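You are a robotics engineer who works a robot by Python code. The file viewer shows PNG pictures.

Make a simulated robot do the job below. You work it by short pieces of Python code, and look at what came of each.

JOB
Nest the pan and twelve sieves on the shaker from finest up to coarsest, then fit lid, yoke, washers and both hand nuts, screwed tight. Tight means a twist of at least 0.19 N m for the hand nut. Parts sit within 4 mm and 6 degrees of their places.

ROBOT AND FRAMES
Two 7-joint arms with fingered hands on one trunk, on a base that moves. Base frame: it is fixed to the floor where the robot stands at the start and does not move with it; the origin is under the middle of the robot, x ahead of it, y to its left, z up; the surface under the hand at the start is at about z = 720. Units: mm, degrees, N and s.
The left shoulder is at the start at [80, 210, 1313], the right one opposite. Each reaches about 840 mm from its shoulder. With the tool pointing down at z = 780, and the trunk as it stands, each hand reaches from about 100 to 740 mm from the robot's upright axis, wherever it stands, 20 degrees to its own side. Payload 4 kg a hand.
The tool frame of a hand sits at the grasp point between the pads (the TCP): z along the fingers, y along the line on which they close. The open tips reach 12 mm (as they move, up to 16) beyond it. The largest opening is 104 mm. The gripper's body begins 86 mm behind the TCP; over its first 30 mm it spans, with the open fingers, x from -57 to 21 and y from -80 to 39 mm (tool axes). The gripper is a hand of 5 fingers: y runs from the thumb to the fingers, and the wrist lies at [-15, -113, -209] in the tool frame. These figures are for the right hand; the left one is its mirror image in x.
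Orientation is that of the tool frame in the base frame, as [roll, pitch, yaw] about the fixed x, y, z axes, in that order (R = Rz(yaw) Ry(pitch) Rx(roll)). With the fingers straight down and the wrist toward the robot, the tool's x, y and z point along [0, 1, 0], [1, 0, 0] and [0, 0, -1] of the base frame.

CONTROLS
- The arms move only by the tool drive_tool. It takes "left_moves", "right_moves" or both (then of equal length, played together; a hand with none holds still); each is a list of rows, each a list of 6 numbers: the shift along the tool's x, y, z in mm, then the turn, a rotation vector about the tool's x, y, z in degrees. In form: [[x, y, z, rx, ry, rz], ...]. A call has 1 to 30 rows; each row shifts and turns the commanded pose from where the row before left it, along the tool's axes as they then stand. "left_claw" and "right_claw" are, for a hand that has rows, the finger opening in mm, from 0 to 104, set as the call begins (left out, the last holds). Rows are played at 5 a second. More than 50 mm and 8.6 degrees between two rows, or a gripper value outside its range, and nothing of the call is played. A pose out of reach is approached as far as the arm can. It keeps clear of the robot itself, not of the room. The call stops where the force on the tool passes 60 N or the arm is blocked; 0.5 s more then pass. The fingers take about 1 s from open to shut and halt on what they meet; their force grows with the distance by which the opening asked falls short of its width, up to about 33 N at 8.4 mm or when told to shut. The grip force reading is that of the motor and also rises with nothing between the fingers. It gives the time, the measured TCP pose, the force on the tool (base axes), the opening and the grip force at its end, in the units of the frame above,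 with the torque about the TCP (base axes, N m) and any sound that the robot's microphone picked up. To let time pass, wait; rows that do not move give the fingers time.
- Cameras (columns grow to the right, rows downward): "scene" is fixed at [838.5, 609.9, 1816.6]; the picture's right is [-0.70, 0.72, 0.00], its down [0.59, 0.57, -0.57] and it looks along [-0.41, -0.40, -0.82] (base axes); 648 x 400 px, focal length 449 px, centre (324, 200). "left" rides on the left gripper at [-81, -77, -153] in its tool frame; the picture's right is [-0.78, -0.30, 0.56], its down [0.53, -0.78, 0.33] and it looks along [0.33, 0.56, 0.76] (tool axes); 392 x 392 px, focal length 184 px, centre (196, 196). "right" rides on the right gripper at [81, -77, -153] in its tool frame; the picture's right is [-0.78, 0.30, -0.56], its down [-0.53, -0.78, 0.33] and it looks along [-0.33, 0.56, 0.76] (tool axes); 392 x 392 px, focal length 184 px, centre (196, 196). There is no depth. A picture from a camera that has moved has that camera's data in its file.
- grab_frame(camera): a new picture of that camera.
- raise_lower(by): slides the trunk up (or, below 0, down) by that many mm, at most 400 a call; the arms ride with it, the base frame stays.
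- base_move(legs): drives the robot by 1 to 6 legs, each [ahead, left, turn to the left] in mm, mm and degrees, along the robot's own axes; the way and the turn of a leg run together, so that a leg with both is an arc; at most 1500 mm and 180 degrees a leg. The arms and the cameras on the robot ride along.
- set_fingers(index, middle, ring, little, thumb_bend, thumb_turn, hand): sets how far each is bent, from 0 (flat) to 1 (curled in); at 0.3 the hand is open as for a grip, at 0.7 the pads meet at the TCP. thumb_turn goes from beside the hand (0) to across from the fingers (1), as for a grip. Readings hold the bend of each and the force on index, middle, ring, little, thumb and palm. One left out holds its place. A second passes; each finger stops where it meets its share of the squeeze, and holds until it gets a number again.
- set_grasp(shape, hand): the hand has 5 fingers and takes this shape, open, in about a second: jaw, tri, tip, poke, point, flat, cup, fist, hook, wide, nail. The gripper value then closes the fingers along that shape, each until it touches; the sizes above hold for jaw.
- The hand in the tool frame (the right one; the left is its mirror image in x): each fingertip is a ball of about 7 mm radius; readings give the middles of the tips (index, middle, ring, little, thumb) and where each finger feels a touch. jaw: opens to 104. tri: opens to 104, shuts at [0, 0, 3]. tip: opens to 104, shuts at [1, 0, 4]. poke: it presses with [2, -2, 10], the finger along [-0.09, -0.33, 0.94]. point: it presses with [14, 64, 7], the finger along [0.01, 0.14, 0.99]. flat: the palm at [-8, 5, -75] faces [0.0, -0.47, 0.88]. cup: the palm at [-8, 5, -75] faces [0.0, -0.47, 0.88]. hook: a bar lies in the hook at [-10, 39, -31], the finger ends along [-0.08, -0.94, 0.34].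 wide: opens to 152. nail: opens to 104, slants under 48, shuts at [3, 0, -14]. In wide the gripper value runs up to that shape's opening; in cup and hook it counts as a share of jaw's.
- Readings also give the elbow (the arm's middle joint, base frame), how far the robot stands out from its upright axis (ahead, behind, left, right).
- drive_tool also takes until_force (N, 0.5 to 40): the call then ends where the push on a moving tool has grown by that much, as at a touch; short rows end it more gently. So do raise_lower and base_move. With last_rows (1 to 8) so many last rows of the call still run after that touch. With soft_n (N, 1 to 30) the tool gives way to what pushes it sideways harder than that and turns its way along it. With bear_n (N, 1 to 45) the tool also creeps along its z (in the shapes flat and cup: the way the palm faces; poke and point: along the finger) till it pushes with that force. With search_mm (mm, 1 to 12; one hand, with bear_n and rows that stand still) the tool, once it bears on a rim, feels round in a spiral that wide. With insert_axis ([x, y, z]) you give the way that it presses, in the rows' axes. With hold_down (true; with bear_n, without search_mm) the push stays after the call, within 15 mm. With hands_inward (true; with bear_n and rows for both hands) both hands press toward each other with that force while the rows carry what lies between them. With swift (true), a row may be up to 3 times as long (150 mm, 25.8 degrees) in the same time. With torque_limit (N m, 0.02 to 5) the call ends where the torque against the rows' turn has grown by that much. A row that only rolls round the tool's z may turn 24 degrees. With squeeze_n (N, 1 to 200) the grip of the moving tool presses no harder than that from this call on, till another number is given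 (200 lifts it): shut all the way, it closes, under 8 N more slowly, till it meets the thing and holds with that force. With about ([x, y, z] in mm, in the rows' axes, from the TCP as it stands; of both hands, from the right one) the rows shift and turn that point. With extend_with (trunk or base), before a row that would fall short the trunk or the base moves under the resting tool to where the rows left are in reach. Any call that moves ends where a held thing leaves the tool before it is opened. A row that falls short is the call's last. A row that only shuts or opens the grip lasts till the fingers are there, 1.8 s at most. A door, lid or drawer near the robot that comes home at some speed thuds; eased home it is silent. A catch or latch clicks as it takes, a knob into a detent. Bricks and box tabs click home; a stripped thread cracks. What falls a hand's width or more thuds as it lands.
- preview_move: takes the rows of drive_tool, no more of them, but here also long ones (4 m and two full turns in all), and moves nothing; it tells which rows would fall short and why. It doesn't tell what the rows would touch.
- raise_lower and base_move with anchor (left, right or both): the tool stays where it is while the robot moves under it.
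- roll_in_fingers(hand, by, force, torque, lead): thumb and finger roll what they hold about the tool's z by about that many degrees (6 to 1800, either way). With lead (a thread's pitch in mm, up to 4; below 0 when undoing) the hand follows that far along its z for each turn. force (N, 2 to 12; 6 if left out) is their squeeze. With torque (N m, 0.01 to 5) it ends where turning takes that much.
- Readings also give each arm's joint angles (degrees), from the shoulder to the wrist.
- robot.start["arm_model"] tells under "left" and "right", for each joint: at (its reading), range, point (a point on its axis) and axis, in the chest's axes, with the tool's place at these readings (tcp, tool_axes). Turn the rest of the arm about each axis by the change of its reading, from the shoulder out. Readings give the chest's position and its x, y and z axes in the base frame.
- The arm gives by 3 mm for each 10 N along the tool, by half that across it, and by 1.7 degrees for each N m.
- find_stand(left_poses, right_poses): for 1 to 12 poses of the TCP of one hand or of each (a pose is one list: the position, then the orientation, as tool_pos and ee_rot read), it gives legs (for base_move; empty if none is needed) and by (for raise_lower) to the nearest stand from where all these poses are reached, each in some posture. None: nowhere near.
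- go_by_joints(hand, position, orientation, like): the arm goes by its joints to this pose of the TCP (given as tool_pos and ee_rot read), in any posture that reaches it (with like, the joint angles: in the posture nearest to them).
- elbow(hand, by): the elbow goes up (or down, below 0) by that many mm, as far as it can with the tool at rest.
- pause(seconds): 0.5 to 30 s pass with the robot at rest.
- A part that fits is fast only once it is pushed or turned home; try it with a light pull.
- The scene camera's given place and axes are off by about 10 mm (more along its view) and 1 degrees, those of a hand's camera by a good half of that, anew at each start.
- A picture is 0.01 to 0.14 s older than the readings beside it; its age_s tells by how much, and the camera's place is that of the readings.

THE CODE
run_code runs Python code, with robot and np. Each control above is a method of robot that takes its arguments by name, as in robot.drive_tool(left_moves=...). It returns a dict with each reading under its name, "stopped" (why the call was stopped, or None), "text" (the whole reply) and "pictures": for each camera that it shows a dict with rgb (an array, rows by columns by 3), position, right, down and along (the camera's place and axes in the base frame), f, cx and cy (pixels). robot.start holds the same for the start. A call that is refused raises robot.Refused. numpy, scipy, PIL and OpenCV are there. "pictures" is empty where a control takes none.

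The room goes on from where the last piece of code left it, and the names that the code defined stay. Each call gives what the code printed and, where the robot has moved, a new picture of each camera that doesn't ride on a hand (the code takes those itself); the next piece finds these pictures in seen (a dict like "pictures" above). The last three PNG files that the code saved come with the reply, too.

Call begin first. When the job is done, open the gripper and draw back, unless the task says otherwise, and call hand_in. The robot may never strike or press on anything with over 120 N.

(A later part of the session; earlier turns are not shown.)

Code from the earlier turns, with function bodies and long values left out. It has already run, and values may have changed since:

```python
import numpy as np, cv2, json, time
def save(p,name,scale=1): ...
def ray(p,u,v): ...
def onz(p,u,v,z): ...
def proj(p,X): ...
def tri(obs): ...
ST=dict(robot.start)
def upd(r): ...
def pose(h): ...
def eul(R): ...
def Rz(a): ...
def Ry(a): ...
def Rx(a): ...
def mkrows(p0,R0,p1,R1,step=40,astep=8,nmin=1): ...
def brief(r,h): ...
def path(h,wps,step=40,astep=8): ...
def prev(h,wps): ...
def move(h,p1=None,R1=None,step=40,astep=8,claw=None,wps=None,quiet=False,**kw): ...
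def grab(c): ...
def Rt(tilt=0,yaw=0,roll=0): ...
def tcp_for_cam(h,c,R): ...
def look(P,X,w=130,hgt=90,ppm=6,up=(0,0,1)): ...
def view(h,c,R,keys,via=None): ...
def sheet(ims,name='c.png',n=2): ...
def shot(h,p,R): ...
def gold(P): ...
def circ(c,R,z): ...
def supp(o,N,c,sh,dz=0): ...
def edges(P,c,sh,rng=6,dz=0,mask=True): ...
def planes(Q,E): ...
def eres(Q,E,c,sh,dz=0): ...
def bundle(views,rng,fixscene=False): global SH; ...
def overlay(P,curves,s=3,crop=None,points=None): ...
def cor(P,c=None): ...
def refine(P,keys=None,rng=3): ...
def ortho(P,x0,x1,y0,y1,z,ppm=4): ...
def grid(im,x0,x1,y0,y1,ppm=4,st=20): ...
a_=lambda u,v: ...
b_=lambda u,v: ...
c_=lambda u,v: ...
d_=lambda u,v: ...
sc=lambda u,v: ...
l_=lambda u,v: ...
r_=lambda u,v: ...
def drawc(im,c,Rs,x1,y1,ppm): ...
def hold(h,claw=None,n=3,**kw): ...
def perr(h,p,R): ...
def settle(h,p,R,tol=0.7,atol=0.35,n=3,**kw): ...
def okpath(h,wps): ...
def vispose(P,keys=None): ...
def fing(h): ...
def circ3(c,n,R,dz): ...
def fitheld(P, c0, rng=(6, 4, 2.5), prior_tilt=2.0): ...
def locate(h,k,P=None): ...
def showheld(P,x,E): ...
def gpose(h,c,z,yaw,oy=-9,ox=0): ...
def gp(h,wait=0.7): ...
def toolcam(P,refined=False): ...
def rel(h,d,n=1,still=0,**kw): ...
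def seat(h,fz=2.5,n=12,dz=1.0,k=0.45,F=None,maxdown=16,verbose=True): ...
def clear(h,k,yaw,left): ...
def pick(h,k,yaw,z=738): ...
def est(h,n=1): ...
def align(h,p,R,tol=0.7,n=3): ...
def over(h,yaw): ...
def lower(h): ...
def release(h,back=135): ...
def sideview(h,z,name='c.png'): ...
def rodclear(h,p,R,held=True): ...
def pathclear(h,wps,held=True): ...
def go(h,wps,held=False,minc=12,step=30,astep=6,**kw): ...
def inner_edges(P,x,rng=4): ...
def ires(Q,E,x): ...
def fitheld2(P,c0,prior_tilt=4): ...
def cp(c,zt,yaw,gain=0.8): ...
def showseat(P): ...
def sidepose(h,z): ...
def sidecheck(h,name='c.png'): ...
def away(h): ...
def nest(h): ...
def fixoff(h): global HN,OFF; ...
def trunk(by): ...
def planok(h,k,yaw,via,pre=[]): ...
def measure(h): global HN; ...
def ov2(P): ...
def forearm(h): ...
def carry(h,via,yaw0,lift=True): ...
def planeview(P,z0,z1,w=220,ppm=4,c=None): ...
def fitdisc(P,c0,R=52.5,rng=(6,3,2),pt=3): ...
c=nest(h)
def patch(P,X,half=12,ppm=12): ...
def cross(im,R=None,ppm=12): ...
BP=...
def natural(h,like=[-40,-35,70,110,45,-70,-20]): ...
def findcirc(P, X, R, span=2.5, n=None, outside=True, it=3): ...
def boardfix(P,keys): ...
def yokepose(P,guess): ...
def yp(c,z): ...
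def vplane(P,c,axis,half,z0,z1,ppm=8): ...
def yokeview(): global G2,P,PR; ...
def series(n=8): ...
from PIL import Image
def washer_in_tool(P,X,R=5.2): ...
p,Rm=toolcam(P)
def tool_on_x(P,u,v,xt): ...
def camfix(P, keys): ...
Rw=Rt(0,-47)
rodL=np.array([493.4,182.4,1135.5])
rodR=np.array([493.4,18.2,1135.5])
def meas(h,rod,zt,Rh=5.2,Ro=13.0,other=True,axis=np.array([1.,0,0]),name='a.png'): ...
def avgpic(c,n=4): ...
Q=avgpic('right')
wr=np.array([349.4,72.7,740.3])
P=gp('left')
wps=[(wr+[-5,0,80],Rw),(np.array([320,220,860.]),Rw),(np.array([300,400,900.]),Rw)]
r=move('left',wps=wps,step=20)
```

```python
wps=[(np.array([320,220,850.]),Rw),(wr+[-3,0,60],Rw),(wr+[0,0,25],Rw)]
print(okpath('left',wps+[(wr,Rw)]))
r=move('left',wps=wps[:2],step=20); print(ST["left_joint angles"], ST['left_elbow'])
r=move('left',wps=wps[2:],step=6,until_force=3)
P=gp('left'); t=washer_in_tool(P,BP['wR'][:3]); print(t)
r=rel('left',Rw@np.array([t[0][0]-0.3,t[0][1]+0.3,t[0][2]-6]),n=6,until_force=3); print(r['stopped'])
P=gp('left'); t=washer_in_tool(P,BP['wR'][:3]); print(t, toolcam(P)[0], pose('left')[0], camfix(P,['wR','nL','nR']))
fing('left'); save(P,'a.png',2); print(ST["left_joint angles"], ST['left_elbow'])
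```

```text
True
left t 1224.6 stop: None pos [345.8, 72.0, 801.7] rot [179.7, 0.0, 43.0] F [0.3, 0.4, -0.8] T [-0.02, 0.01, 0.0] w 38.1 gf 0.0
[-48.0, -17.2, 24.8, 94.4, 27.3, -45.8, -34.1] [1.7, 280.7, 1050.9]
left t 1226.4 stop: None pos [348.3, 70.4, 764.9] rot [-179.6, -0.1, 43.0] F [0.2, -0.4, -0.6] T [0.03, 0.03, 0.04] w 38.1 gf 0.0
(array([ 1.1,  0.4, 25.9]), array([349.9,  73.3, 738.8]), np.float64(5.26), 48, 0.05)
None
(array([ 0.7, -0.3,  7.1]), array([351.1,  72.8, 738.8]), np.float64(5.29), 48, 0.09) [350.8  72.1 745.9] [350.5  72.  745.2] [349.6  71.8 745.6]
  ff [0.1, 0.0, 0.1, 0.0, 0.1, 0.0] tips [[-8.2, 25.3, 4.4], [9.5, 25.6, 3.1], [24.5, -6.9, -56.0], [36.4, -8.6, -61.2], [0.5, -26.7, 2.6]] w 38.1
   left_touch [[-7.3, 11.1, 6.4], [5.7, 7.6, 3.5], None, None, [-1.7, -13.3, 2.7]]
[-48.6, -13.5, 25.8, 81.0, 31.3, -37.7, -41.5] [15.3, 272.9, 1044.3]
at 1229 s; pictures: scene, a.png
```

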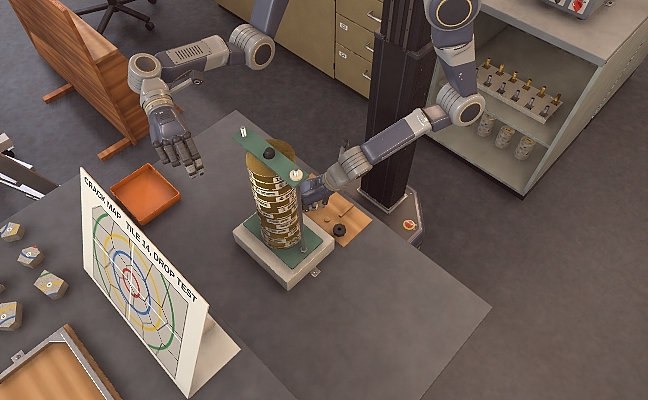

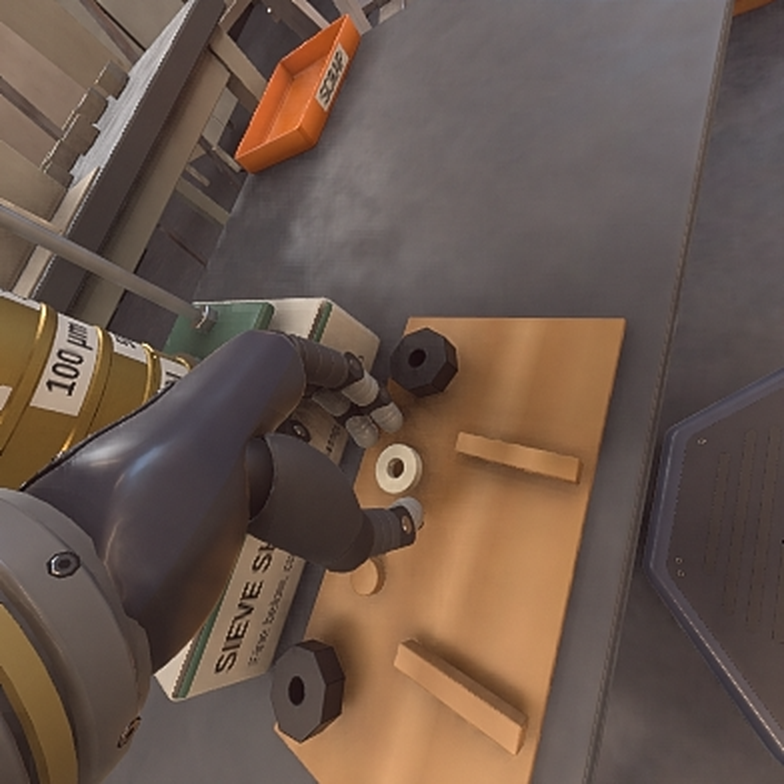

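```python
r=rel('left',np.array([0,0,-4.7]),n=3,until_force=4); print(r['stopped'])
P=gp('left'); t=washer_in_tool(P,BP['wR'][:3]); print(t, toolcam(P)[0], pose('left')[0], camfix(P,['wR','nL','nR'])); fing('left')
if 1.0<t[0][2]<3.5 and np.abs(t[0][:2]).max()<2:
    r=hold('left',claw=0,n=6,squeeze_n=8); brief(r,'left'); fing('left')
    r=rel('left',np.array([-0.5,0,8.]),n=4)
    r=rel('left',np.array([-4,0,22.]),n=4); brief(r,'left'); fing('left')
    P=gp('left')
save(P,'a.png',2)
```

```text
None
(array([-0.2, -1. ,  1.6]), array([350.5,  72.6, 738.8]), np.float64(5.28), 48, 0.08) [351.3  71.9 740.4] [349.7  73.3 739.4] [349.6  71.9 741.6]
  ff [0.1, 0.0, 0.0, 0.1, 0.1, 0.1] tips [[-8.2, 25.3, 4.4], [9.5, 25.6, 3.1], [24.5, -6.9, -56.0], [36.4, -8.6, -61.2], [0.5, -26.7, 2.6]] w 38.1
   left_touch [[-7.3, 11.1, 6.4], [5.7, 7.6, 3.5], None, None, [-1.7, -13.3, 2.7]]
left t 1233.4 stop: None pos [349.7, 73.2, 739.4] rot [-179.6, -0.1, 43.0] F [0.3, -0.4, -0.3] T [0.0, -0.02, 0.0] w 17.8 gf 7.1
  ff [4.0, 2.7, 0.0, 0.1, 6.1, 0.1] tips [[-9.7, 14.3, 4.1], [8.6, 14.5, 3.5], [24.8, -6.4, -64.2], [37.2, -6.9, -68.4], [0.4, -18.3, 2.6]] w 17.8
   left_touch [[-7.1, 10.1, 3.6], [5.5, 9.2, 3.5], None, None, [-2.4, -12.6, 3.2]]
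left t 1235.8 stop: None pos [344.7, 72.3, 770.8] rot [-179.6, -0.1, 43.0] F [-0.2, -0.6, -0.3] T [-0.02, -0.02, 0.0] w 17.5 gf 8.3
  ff [4.6, 2.6, 0.0, 0.0, 7.3, 0.1] tips [[-9.7, 14.3, 4.1], [9.4, 14.0, 3.2], [25.1, -3.9, -64.5], [37.0, -4.2, -69.8], [0.4, -18.3, 2.6]] w 17.5
   left_touch [[-7.4, 10.3, 3.7], [5.9, 10.5, 3.4], None, None, [-0.6, -13.2, 3.7]]
at 1236 s; pictures: scene, a.png
```

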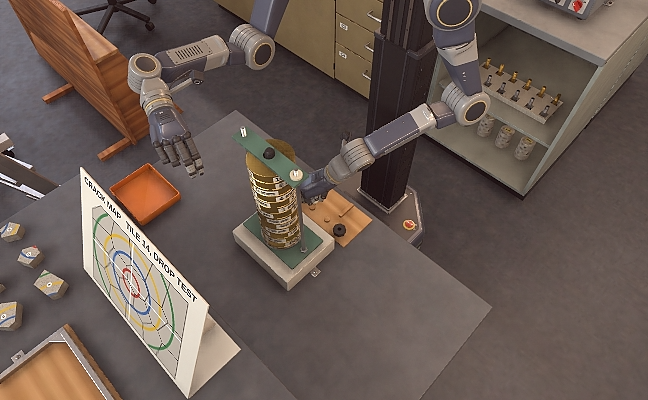

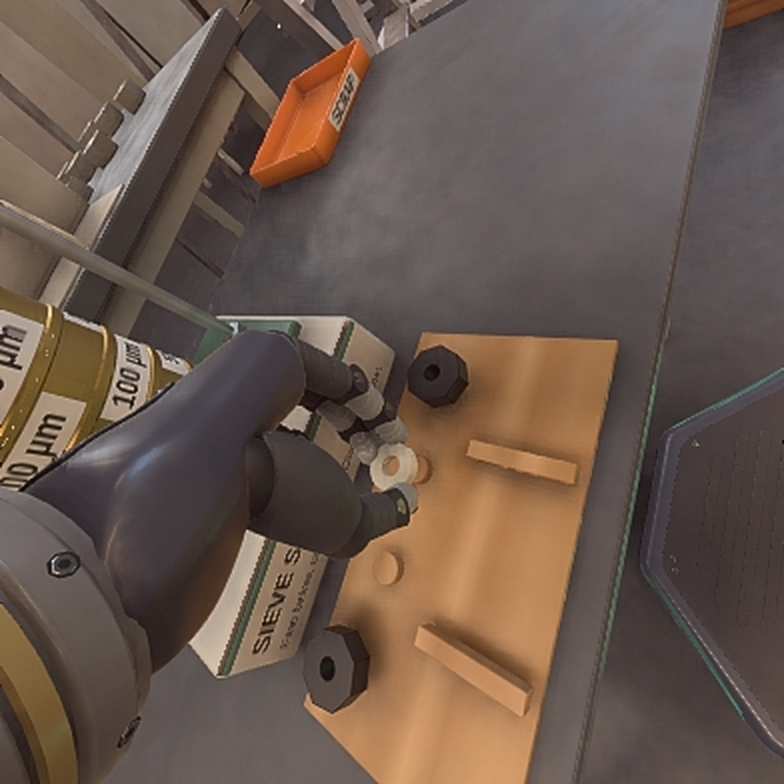

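```python
wps=[(np.array([335,170,850.]),Rw),(np.array([350,250,1000.]),Rw),(np.array([380,260,1175.]),Rw),(np.array([440,110,1178.]),Rw),(rodR+[0,0,38],Rw)]
ok=okpath('left',wps+[(rodR+[0,0,-15],Rw)]); print(ok, pathclear('left',wps,held=False))
if ok is True:
    r=move('left',wps=wps[:3],step=20); print(ST["left_joint angles"], ST['left_elbow']); fing('left')
    r=move('left',wps=wps[3:],step=15); print(ST["left_joint angles"], ST['left_elbow']); fing('left')
    P=gp('left'); Q=grab('right')
    save(P,'a.png',2); save(Q,'b.png',2)
```

```text
True [61, 56, 52, 1000000000, 1000000000]
left t 1241.9 stop: None pos [379.7, 262.0, 1173.2] rot [180.0, 0.0, 43.0] F [-0.5, -0.3, -0.4] T [0.01, -0.02, -0.02] w 17.4 gf 8.3
[-101.2, -62.9, 123.7, 117.5, 89.4, -95.0, -16.4] [117.1, 471.4, 1185.2]
  ff [5.3, 3.1, 0.0, 0.0, 7.8, 0.0] tips [[-8.1, 15.3, 4.5], [9.4, 14.3, 3.7], [25.1, -3.9, -64.5], [37.0, -4.2, -69.8], [0.4, -18.3, 2.6]] w 17.4
   left_touch [[-7.4, 9.9, 4.4], [5.9, 8.6, 4.4], None, None, [-2.0, -13.4, 3.5]]
left t 1243.3 stop: None pos [393.5, 228.0, 1175.0] rot [179.5, 0.1, 42.9] F [0.3, -0.5, -0.4] T [0.0, -0.04, -0.01] w 17.4 gf 7.5
[-106.7, -65.7, 120.6, 118.5, 87.1, -90.2, -9.5] [137.8, 475.1, 1201.9]
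  ff [5.3, 3.1, 0.0, 0.1, 7.9, 0.0] tips [[-8.1, 15.3, 4.5], [9.4, 14.3, 3.7], [25.1, -3.9, -64.5], [37.0, -4.2, -69.8], [0.4, -18.3, 2.6]] w 17.4
   left_touch [[-7.8, 9.8, 3.8], [5.9, 9.5, 3.8], None, None, [-0.9, -12.9, 2.7]]
at 1244 s; pictures: scene, a.png, b.png
```

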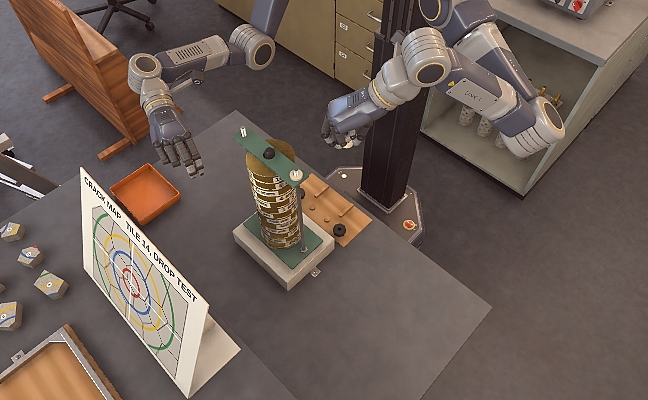

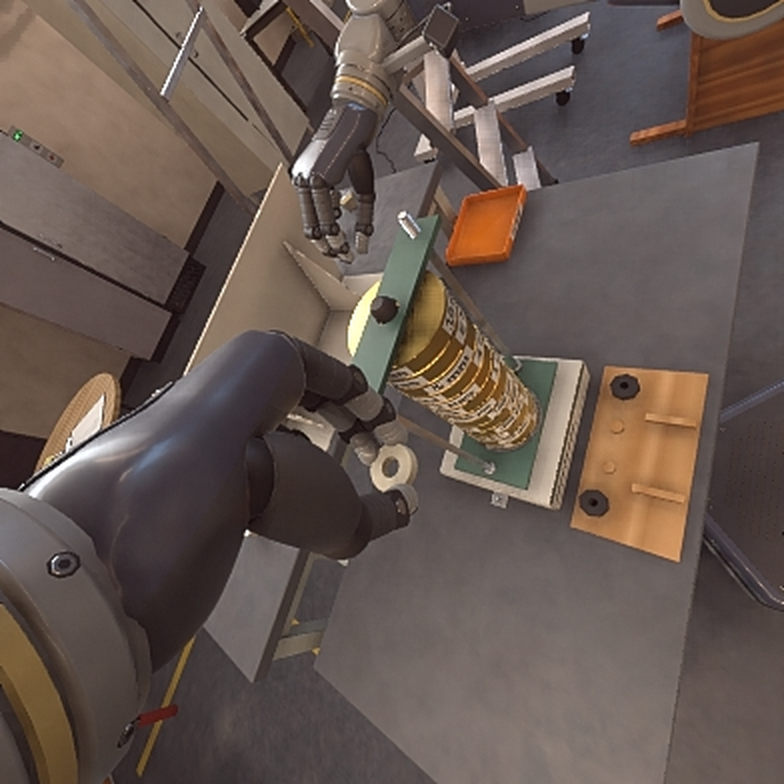

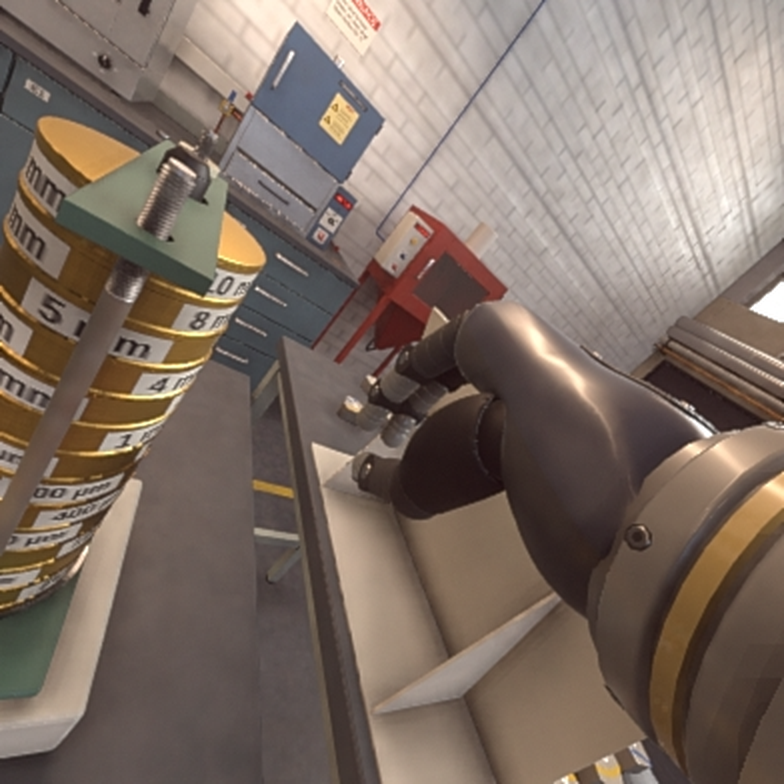

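```python
print(r['text'][:1500])
am=robot.start['arm_model']['left']
print([j['range'] for j in (am['joints'] if isinstance(am,dict) and 'joints' in am else am)] if True else '')
```

```text
time: 1243.3
left_tool_pos: [393.5, 228.0, 1175.0]
left_ee_rot: [179.5, 0.1, 42.9]
left_contact_force: [0.3, -0.5, -0.4]
left_torque: [0.0, -0.04, -0.01]
left_gripper_width: 17.4
left_grip_force: 7.5
left_shape: tri
left_bend: [0.64, 0.65, 1.0, 1.0, 0.62, 1.0]
left_finger forces: [5.3, 3.1, 0.0, 0.1, 7.9, 0.0]
left_fingertips: [[-8.1, 15.3, 4.5], [9.4, 14.3, 3.7], [25.1, -3.9, -64.5], [37.0, -4.2, -69.8], [0.4, -18.3, 2.6]]
left_touch: [[-7.8, 9.8, 3.8], [5.9, 9.5, 3.8], -, -, [-0.9, -12.9, 2.7]]
left_joint angles: [-106.7, -65.7, 120.6, 118.5, 87.1, -90.2, -9.5]
left_elbow: [137.8, 475.1, 1201.9]
left hand out of reach, approached as far as the arm can: row 3 (row 3: joint 1, 2 at its end (1 is at the shoulder); short by 5.0 mm and 0.0 degrees)
right_tool_pos: [615.1, -5.6, 1079.1]
right_ee_rot: [145.2, 0.0, 162.2]
right_contact_force: [-0.3, -0.3, -0.7]
right_torque: [-0.01, 0.0, -0.01]
right_gripper_width: 10.1
right_grip_force: 0.0
right_shape: tri
right_bend: [0.66, 0.67, 0.95, 0.96, 0.66, 1.0]
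right_finger forces: [0.0, 0.0, 0.0, 0.0, 0.0, 0.0]
right_fingertips: [[8.6, 12.5, 4.5], [-9.3, 11.8, 4.6], [-24.8, -6.8, -55.8], [-35.7, -8.3, -60.6], [0.4, -13.0, 2.7]]
right_joint angles: [0.1, 44.0, 0.4, 58.7, 67.7, -78.0, -72.3]
right_elbow: [272.3, -211.7, 1102.6]
left joints allow a turn about the tool's z of: [0.0, -20.0]
trunk travel left (down, up): [-707.0, 133.0]
robot x, y, heading: [0.6, 2.5, 0.2]
stands out: [667.0, 270.0, 549.0, 274.0]
chest position: [4.6, 0.3, 13
Traceback (most recent call last):
  File "code132", line 3, in <module>
    print([j['range'] for j in (am['joints'] if isinstance(am,dict) and 'joints' in am else am)] if True else '')
           ~^^^^^^^^^
TypeError: string indices must be integers, not 'str'
at 1244 s; pictures: none, as the robot has not moved
```

```python
print(am.keys()); print(am.get('range'))
wps=[(np.array([385,300,1160.]),Rw),(np.array([390,450,1050.]),Rw)]
ok=okpath('left',wps); print(ok)
if ok is True:
    r=move('left',wps=wps,step=20); print(ST["left_joint angles"], ST['left_elbow']); fing('left')
```

```text
dict_keys(['at', 'range', 'point', 'axis', 'slides', 'tcp', 'tool_axes'])
[[-107.0, 107.0], [-66.0, 124.0], [-147.0, 147.0], [2.0, 147.0], [-164.0, 164.0], [-115.0, 115.0], [-172.0, 172.0]]
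True
left t 1247.4 stop: None pos [388.3, 451.1, 1051.5] rot [-179.8, -0.2, 43.1] F [0.1, -0.6, 0.4] T [0.0, 0.03, -0.02] w 17.4 gf 8.2
[-87.4, -56.6, 115.0, 85.1, 86.2, -91.6, -62.2] [49.8, 457.9, 1158.1]
  ff [4.6, 2.9, 0.0, 0.1, 7.6, 0.1] tips [[-9.3, 15.6, 4.0], [9.4, 14.3, 3.7], [25.1, -3.9, -64.5], [37.0, -4.2, -69.8], [0.4, -18.3, 2.6]] w 17.4
   left_touch [[-7.6, 9.7, 4.0], [7.1, 8.6, 4.2], None, None, [-1.5, -13.2, 2.5]]
at 1247 s; pictures: scene
```

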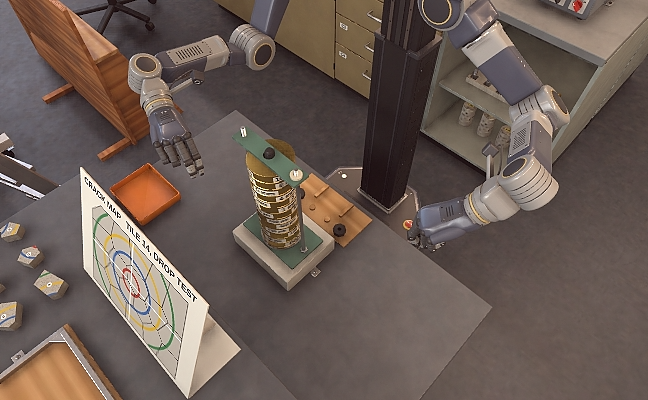

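```python
natural('left',[70,50,-45,85,80,-100,-62])
print(ST["left_joint angles"], ST['left_elbow']); fing('left')
P=gp('left'); p,Rm=toolcam(P); c=findcirc(P,p+Rm@np.array([0,0,1.3]),5.2,span=3); print(c, Rm.T@(c[0]-p))
wps=[(np.array([385,300,1160.]),Rw),(np.array([400,230,1178.]),Rw),(np.array([440,110,1178.]),Rw),(rodR+[0,0,38],Rw)]
ok=okpath('left',wps+[(rodR+[0,0,-15],Rw)]); print(ok)
save(P,'a.png',2)
```

```text
Traceback (most recent call last):
  File "code134", line 1, in <module>
    natural('left',[70,50,-45,85,80,-100,-62])
    ~~~~~~~^^^^^^^^^^^^^^^^^^^^^^^^^^^^^^^^^^^
  File "code92", line 5, in natural
    r=upd(robot.go_by_joints(hand=h,position=[float(a) for a in p],orientation=[float(a) for a in eul(R)],like=like))
          ~~~~~~~~~~~~~~~~~~^^^^^^^^^^^^^^^^^^^^^^^^^^^^^^^^^^^^^^^^^^^^^^^^^^^^^^^^^^^^^^^^^^^^^^^^^^^^^^^^^^^^^^^^
Refused: it found no way there; nothing moved
at 1247 s; pictures: scene
```

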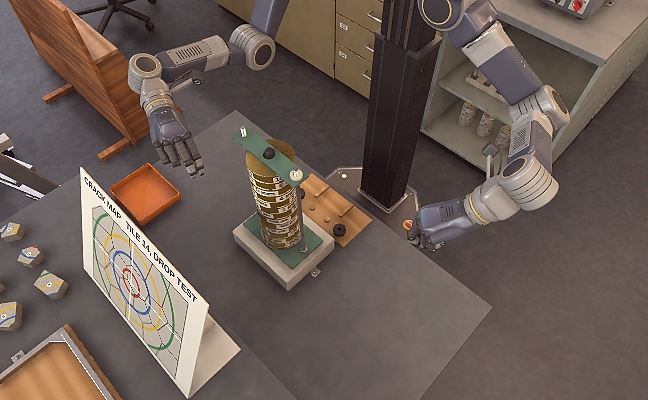

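```python
wps=[(np.array([350,430,900.]),Rw)]
ok=okpath('left',wps); print(ok)
r=move('left',wps=wps,step=20); print(ST["left_joint angles"], ST['left_elbow'])
for like in ([60,30,-35,80,70,-100,-80],[40,20,-15,80,60,-95,-85],[0,10,25,80,60,-90,-85]):
    try:
        natural('left',like); break
    except robot.Refused as e: print(like,e)
print(ST["left_joint angles"], ST['left_elbow']); fing('left')
P=gp('left'); p,Rm=toolcam(P); c=findcirc(P,p+Rm@np.array([0,0,1.3]),5.2,span=3); print(c, Rm.T@(c[0]-p))
save(P,'a.png',2)
```

```text
True
left t 1249.6 stop: None pos [349.2, 425.6, 900.2] rot [179.8, -0.1, 43.1] F [-0.3, 0.1, -0.2] T [0.02, 0.01, 0.0] w 17.9 gf 8.6
[-74.9, -38.5, 101.2, 81.0, 74.0, -81.5, -79.3] [14.1, 381.8, 1094.8]
[60, 30, -35, 80, 70, -100, -80] it found no way there; nothing moved
[40, 20, -15, 80, 60, -95, -85] it found no way there; nothing moved
[0, 10, 25, 80, 60, -90, -85] it found no way there; nothing moved
[-74.9, -38.5, 101.2, 81.0, 74.0, -81.5, -79.3] [14.1, 381.8, 1094.8]
  ff [4.8, 3.1, 0.1, 0.0, 7.4, 0.0] tips [[-7.8, 15.6, 4.5], [8.7, 13.6, 3.3], [25.1, -3.9, -64.5], [37.0, -4.2, -69.8], [0.4, -18.3, 2.6]] w 17.9
   left_touch [[-6.7, 10.7, 3.5], [6.4, 9.1, 2.7], None, None, [-1.6, -12.9, 3.0]]
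(array([349.8, 426.6, 898.7]), np.float64(5.4), 48, 0.1) [-0.  -1.   1.3]
at 1250 s; pictures: scene, a.png
```

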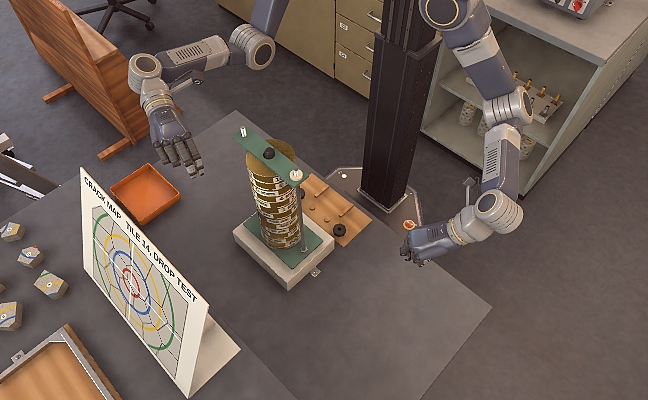

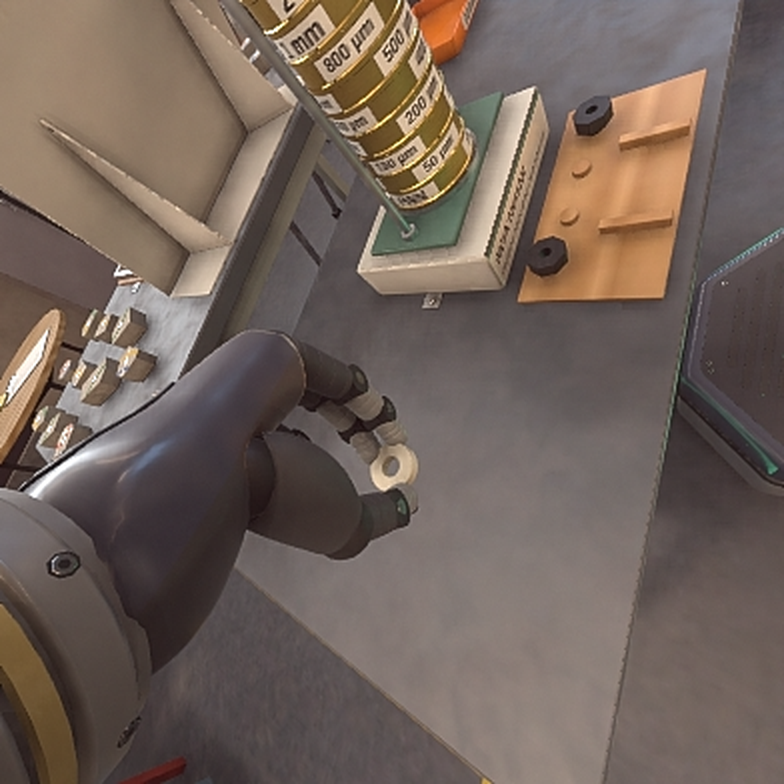

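```python
def jj(h='left'): print(ST[h+"_joint angles"], ST[h+'_elbow'], pose(h)[0])
r=move('left',np.array([365,270,890.]),Rw,step=20); jj()
r=upd(robot.elbow(hand='left',by=-80)); jj(); print(r['stopped'])
```

```text
left t 1252.8 stop: None pos [366.7, 271.0, 889.5] rot [179.9, 0.4, 43.1] F [-0.2, -0.4, -0.1] T [0.01, 0.01, 0.0] w 17.9 gf 7.8
[-61.4, -21.7, 78.1, 100.4, 54.1, -77.4, -62.7] [8.6, 304.9, 1055.7] [366.7 271.  889.5]
[-53.1, -9.9, 80.1, 100.4, 45.2, -86.6, -70.6] [29.0, 243.8, 1037.0] [366.6 271.5 889.5]
None
at 1254 s; pictures: scene
```

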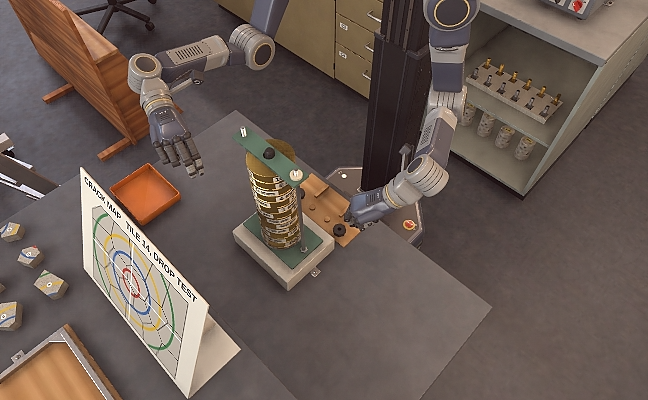

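```python
for tgt in ([400,285,920.],[430,310,960.],[440,320,1030.]):
    r=move('left',np.array(tgt),Rw,step=10,quiet=True); jj()
```

```text
[-84.7, -19.5, 104.3, 98.1, 52.0, -84.4, -61.1] [51.3, 304.0, 1049.3] [401.5 284.4 919.9]
[-96.0, -31.7, 111.8, 95.2, 61.1, -84.6, -54.7] [76.9, 362.1, 1069.8] [427.  310.  960.5]
[-99.6, -46.2, 112.5, 97.3, 72.4, -84.9, -44.0] [96.5, 421.7, 1120.6] [ 441.3  319.2 1030. ]
at 1259 s; pictures: scene
```

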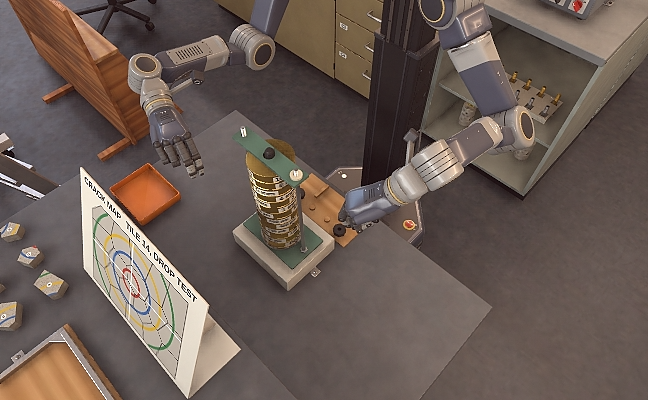

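```python
r=move('left',wps=[(np.array([400,285,920.]),Rw),(np.array([345,190,850.]),Rw)],step=20,quiet=True); jj()
r=upd(robot.elbow(hand='left',by=-40)); jj()
def prev(h,wps,step=30,astep=6):
    rows=path(h,wps,step=step,astep=astep)
    if len(rows)>30: return len(rows),'too long'
    r=robot.preview_move(**{h+'_moves':[[float(a) for a in x] for x in rows]})
    return len(rows),r['text'][:300]
for via in ([350,250,1000],[370,200,1000],[360,150,1000],[380,260,950],[340,120,1000],[370,100,950]):
    wps=[(np.array(via,float),Rw),(np.array([385,via[1],1175.]),Rw),(np.array([440,110,1178.]),Rw),(rodR+[0,0,38],Rw)]
    print(via,pathclear('left',wps,held=False),prev('left',wps))
```

```text
[-51.1, -27.3, 46.9, 102.7, 47.7, -57.3, -51.5] [-24.9, 316.2, 1070.5] [343.1 191.5 846.3]
[14.1, -14.4, 4.7, 102.9, 35.4, -74.3, -71.2] [-12.6, 186.0, 1043.3] [341.7 189.6 847.9]
[350, 250, 1000] [54, 44, 1000000000, 1000000000] (22, 'every row is in reach\nleft fingertips at the last pose, as now bent (base frame): [[500.0, 3.0, 1172.0], [512.0, 15.0, 1172.0], [512.0, 40.0, 1241.0], [520.0, 49.0, 1246.0], [483.0, 33.0, 1173.0]]')
[370, 200, 1000] [29, 18, 1000000000, 1000000000] (20, 'every row is in reach\nleft fingertips at the last pose, as now bent (base frame): [[500.0, 3.0, 1172.0], [511.0, 15.0, 1172.0], [511.0, 40.0, 1241.0], [519.0, 49.0, 1246.0], [483.0, 32.0, 1173.0]]')
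[360, 150, 1000] [57, 48, 1000000000, 1000000000] (19, 'every row is in reach\nleft fingertips at the last pose, as now bent (base frame): [[500.0, 3.0, 1172.0], [511.0, 15.0, 1172.0], [511.0, 40.0, 1241.0], [519.0, 49.0, 1246.0], [483.0, 32.0, 1173.0]]')
[380, 260, 950] [41, 46, 1000000000, 1000000000] (23, 'every row is in reach\nleft fingertips at the last pose, as now bent (base frame): [[500.0, 4.0, 1171.0], [512.0, 16.0, 1172.0], [512.0, 41.0, 1240.0], [520.0, 50.0, 1245.0], [483.0, 33.0, 1172.0]]')
[340, 120, 1000] [59, 71, 1000000000, 1000000000] (19, 'every row is in reach\nleft fingertips at the last pose, as now bent (base frame): [[500.0, 3.0, 1172.0], [512.0, 15.0, 1172.0], [511.0, 40.0, 1241.0], [520.0, 49.0, 1246.0], [483.0, 32.0, 1173.0]]')
[370, 100, 950] [58, 50, 1000000000, 1000000000] (19, 'every row is in reach\nleft fingertips at the last pose, as now bent (base frame): [[500.0, 3.0, 1171.0], [512.0, 15.0, 1172.0], [512.0, 40.0, 1240.0], [520.0, 49.0, 1245.0], [484.0, 32.0, 1172.0]]')
at 1264 s; pictures: scene
```

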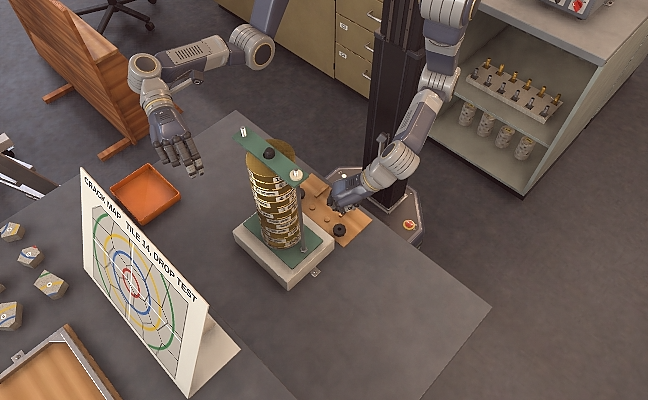

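```python
via=[350,250,1000]
wps=[(np.array(via,float),Rw),(np.array([385,via[1],1175.]),Rw),(np.array([440,110,1178.]),Rw),(rodR+[0,0,38],Rw)]
r=move('left',wps=wps,step=30,astep=6); jj(); fing('left')
print([l for l in r['text'].split('\n') if 'reach' in l])
P=gp('left'); Q=grab('right')
save(P,'a.png',2); save(Q,'b.png',2)
```

```text
left t 1269.5 stop: None pos [497.5, 20.1, 1174.9] rot [179.9, -0.1, 43.1] F [0.6, 0.5, -0.1] T [0.02, 0.01, 0.0] w 16.8 gf 8.3
[24.4, 69.3, -57.5, 98.2, 61.4, -87.0, 12.4] [323.3, 339.9, 1215.3] [ 497.5   20.1 1174.9]
  ff [5.4, 2.1, 0.1, 0.0, 7.2, 0.1] tips [[-9.5, 15.7, 3.4], [8.6, 13.9, 3.7], [25.1, -3.9, -64.5], [37.0, -4.2, -69.8], [-0.1, -18.4, 3.2]] w 16.8
   left_touch [[-7.7, 9.8, 4.0], [6.2, 9.9, 3.4], None, None, [-1.9, -12.6, 3.1]]
[]
at 1270 s; pictures: scene, a.png, b.png
```

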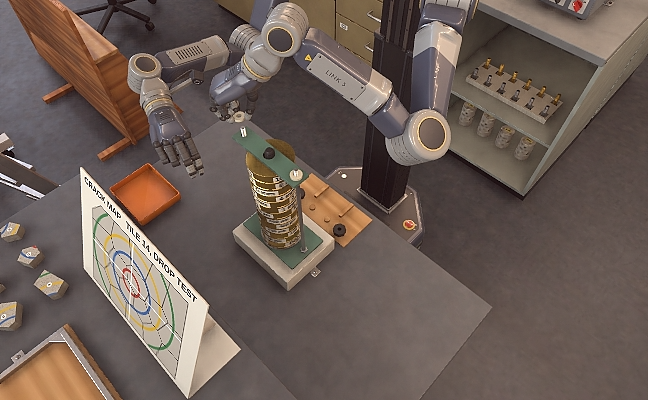

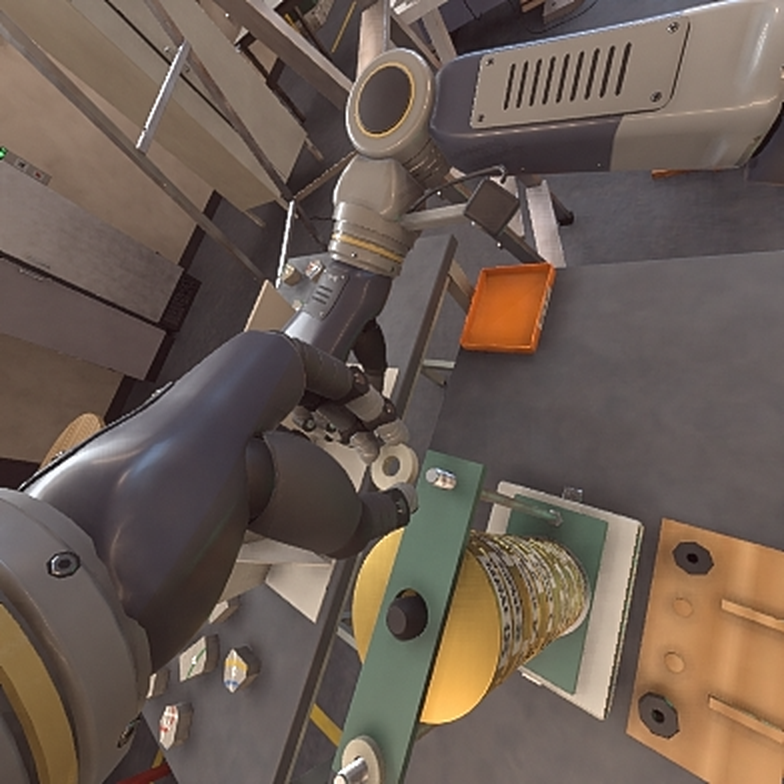

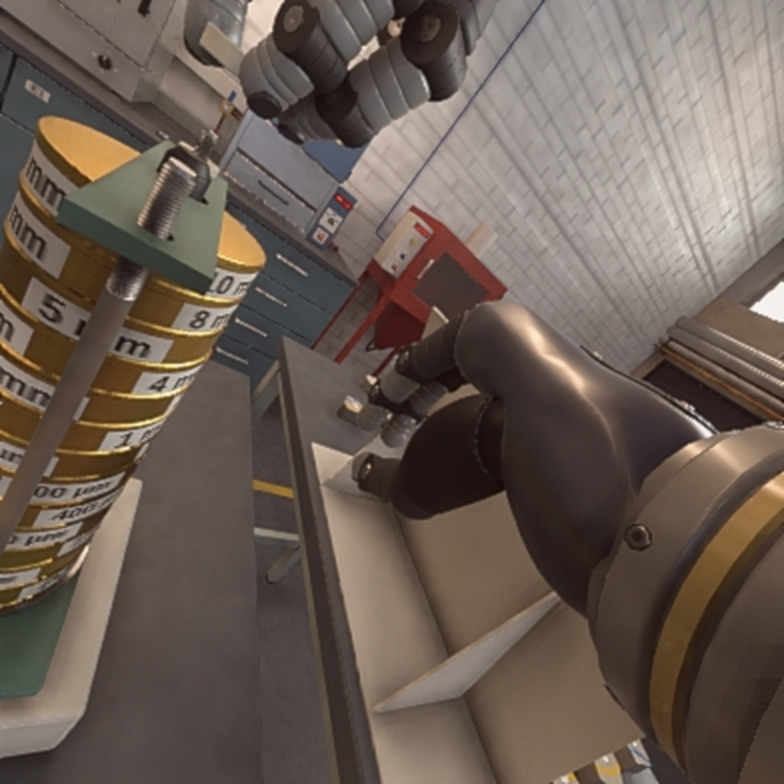

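```python
Q=avgpic('right',8); v=vplane(Q,rodR[:2]+[0,-4.5],np.array([1.,0]),14,1106,1142,25); Image.fromarray(v).save('b.png')
g=v.astype(float).mean(2); col=g[int((1142-1132)*25):int((1142-1114)*25),:]
for x0 in (200,250,300,350,400):
    s=col[:,x0:x0+50].mean(1); s=s-np.polyval(np.polyfit(np.arange(len(s)),s,3),np.arange(len(s)))
    F=np.abs(np.fft.rfft(s*np.hanning(len(s)),16384)); f=np.fft.rfftfreq(16384,1/25); m=(f>0.25)&(f<1.3)
    print(x0,1/f[m][F[m].argmax()],F[m].max().round())
r=move('left',rodR+[1.0,-0.3,12],Rw,step=5)
o=meas('left',rodR,1.3)
```

```text
200 1.4694170403587443 925.0
250 1.6425062656641605 98.0
300 1.520556844547564 369.0
350 1.5031192660550459 791.0
400 1.5065747126436781 182.0
left t 1271.8 stop: None pos [493.9, 17.8, 1146.2] rot [179.9, -0.2, 43.3] F [0.6, 0.1, -0.6] T [0.01, -0.01, 0.01] w 16.8 gf 7.8
hole [ 494.5   17.1 1146. ] 5.33 48 0.13 tool [-0.3 -0.9  1.3]
rod [ 492.4   19.2 1135.5] 4.21 35 0.19
tcp [ 495.4   16.6 1147.3] [ 493.7   17.6 1146.4]
at 1273 s; pictures: scene, b.png, a.png
```

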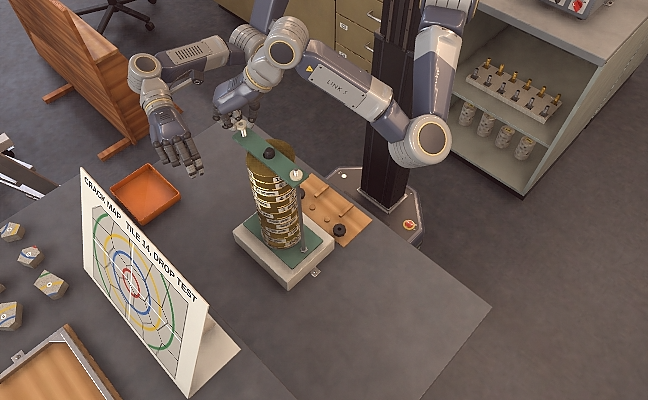

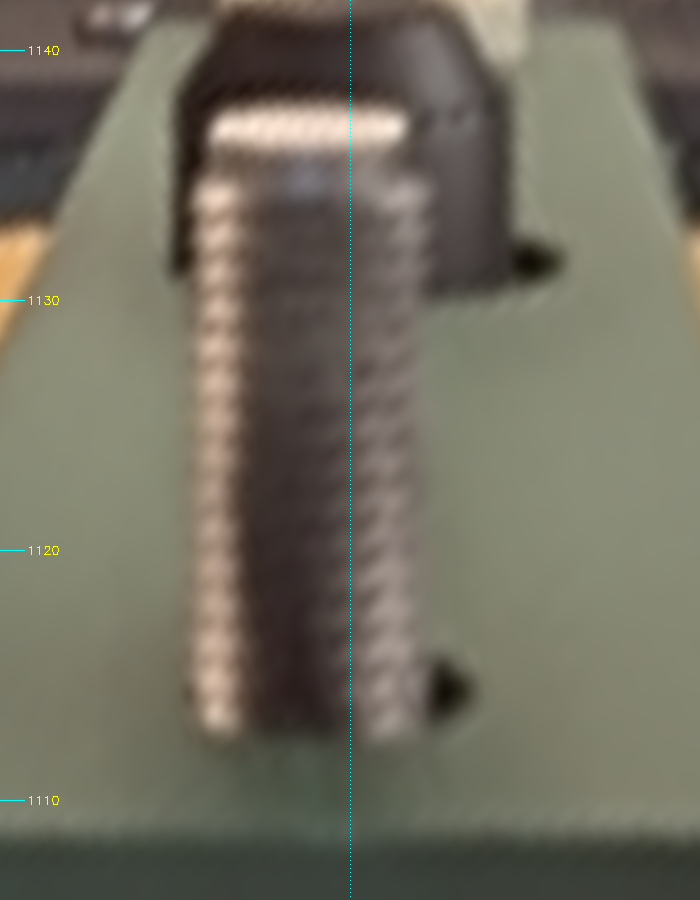

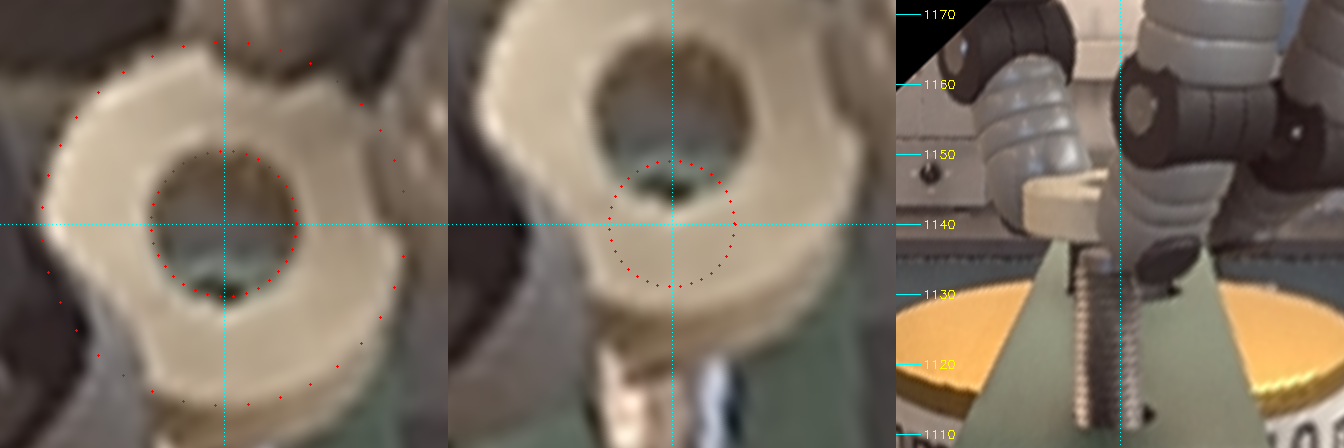

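```python
r=rel('left',np.array([-0.7,0.3,-1.]),n=1,still=1)
r=rel('left',np.array([0,0,-9.]),n=9,until_force=2); print(r['stopped'])
r=hold('left',n=3); brief(r,'left'); print(ST['left_mean force']); fing('left')
o=meas('left',rodR,1.3)
```

```text
None
left t 1276.0 stop: None pos [492.0, 19.0, 1138.7] rot [180.0, 0.0, 43.1] F [0.3, -0.6, -0.3] T [0.02, 0.01, -0.04] w 16.2 gf 7.9
[-0.01, -0.22, -0.04]
  ff [6.0, 1.9, 0.0, 0.0, 7.4, 0.1] tips [[-9.0, 14.3, 3.8], [8.6, 13.9, 3.7], [25.1, -3.9, -64.5], [37.0, -4.2, -69.8], [-0.1, -18.4, 3.2]] w 16.2
   left_touch [[-7.4, 9.5, 4.1], [6.4, 9.7, 4.0], None, None, [-1.2, -13.8, 3.3]]
hole [ 492.9   19.4 1137.4] 5.41 48 0.08 tool [-0.4 -0.9  1.3]
rod [ 494.    19.1 1135.5] 3.95 48 0.07
tcp [ 493.8   19.  1138.7] [ 492.    19.1 1138.7]
at 1277 s; pictures: scene, a.png
```

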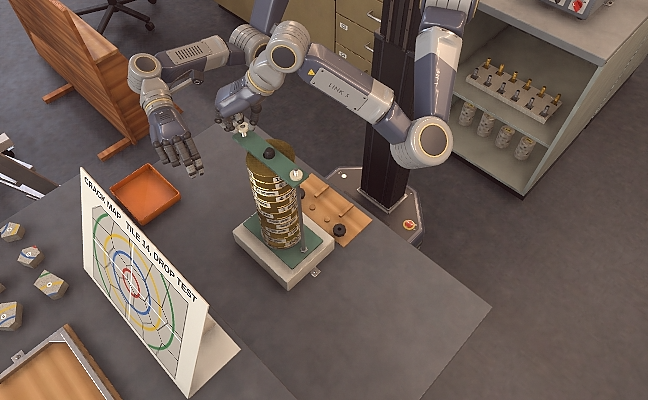

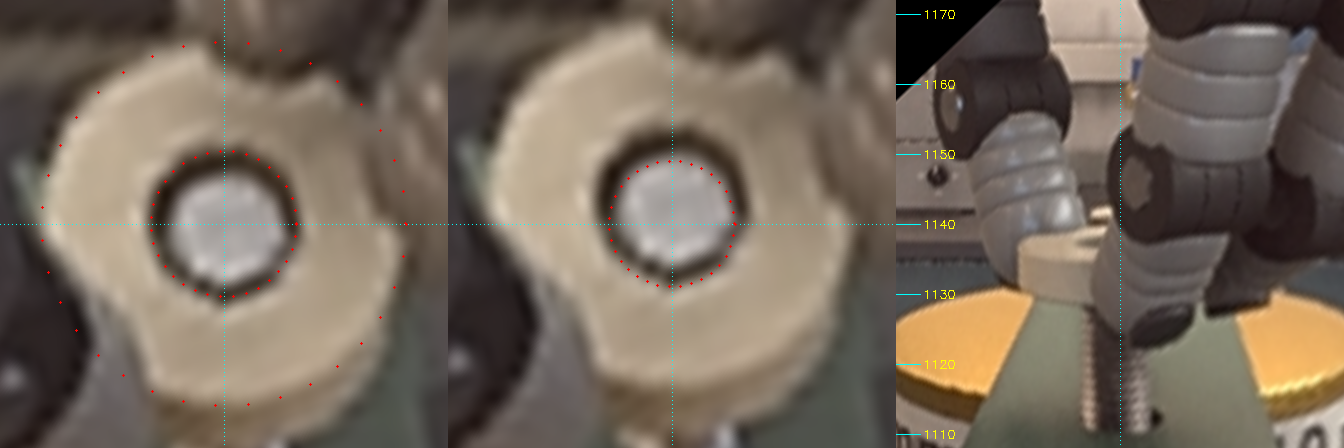

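```python
r=rel('left',np.array([0,0,-16.]),n=16,until_force=1.8); print(r['stopped'])
r=hold('left',n=3); brief(r,'left'); print(ST['left_mean force']); fing('left')
o=meas('left',rodR,1.3,name='b.png')
if pose('left')[0][2]<1128:
    r=rel('left',np.array([0,0,0.8]),n=1)
    r=hold('left',claw=36,n=5); fing('left')
    r=rel('left',np.array([0,0,45.]),n=8)
    P=gp('left'); Q=avgpic('right')
    Image.fromarray(np.hstack([np.array(patch(P,np.r_[rodR[:2],1117.5],30,10)), vplane(Q,rodR[:2],np.array([1.,0]),30,1100,1160,10)])).save('a.png')
```

```text
stopped in row 16 (left hand): the force on the tool changed by as much as was asked; the commanded pose now lies on the row's line, as far along as the tool got
left t 1281.3 stop: None pos [492.8, 17.8, 1124.2] rot [180.0, 0.0, 43.1] F [-0.4, 0.1, -0.4] T [0.0, 0.01, -0.02] w 17.6 gf 7.8
[-0.24, -0.28, -0.34]
  ff [5.8, 2.4, 0.0, 0.1, 7.6, 0.1] tips [[-7.7, 14.6, 4.0], [9.0, 13.8, 3.9], [25.1, -3.9, -64.5], [37.0, -4.2, -69.8], [-0.3, -18.6, 2.7]] w 17.6
   left_touch [[-6.8, 10.5, 4.0], [5.9, 10.4, 3.9], None, None, [-1.6, -13.1, 2.7]]
hole [ 492.7   17.6 1124.5] 5.73 48 0.27 tool [-0.  -1.   1.3]
rod [ 494.1   18.1 1135.5] 4.04 48 0.13
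tcp [ 493.5   16.9 1125.8] [ 492.8   17.8 1124.2]
  ff [0.1, 0.1, 0.0, 0.0, 0.0, 0.0] tips [[-8.6, 24.5, 4.1], [9.2, 24.8, 3.8], [24.5, -6.7, -55.6], [35.6, -8.2, -61.0], [0.2, -25.3, 2.9]] w 35.0
   left_touch [[-6.3, 9.7, 3.8], [5.7, 9.7, 3.9], None, None, [-1.8, -13.5, 3.9]]
at 1287 s; pictures: scene, b.png, a.png
```

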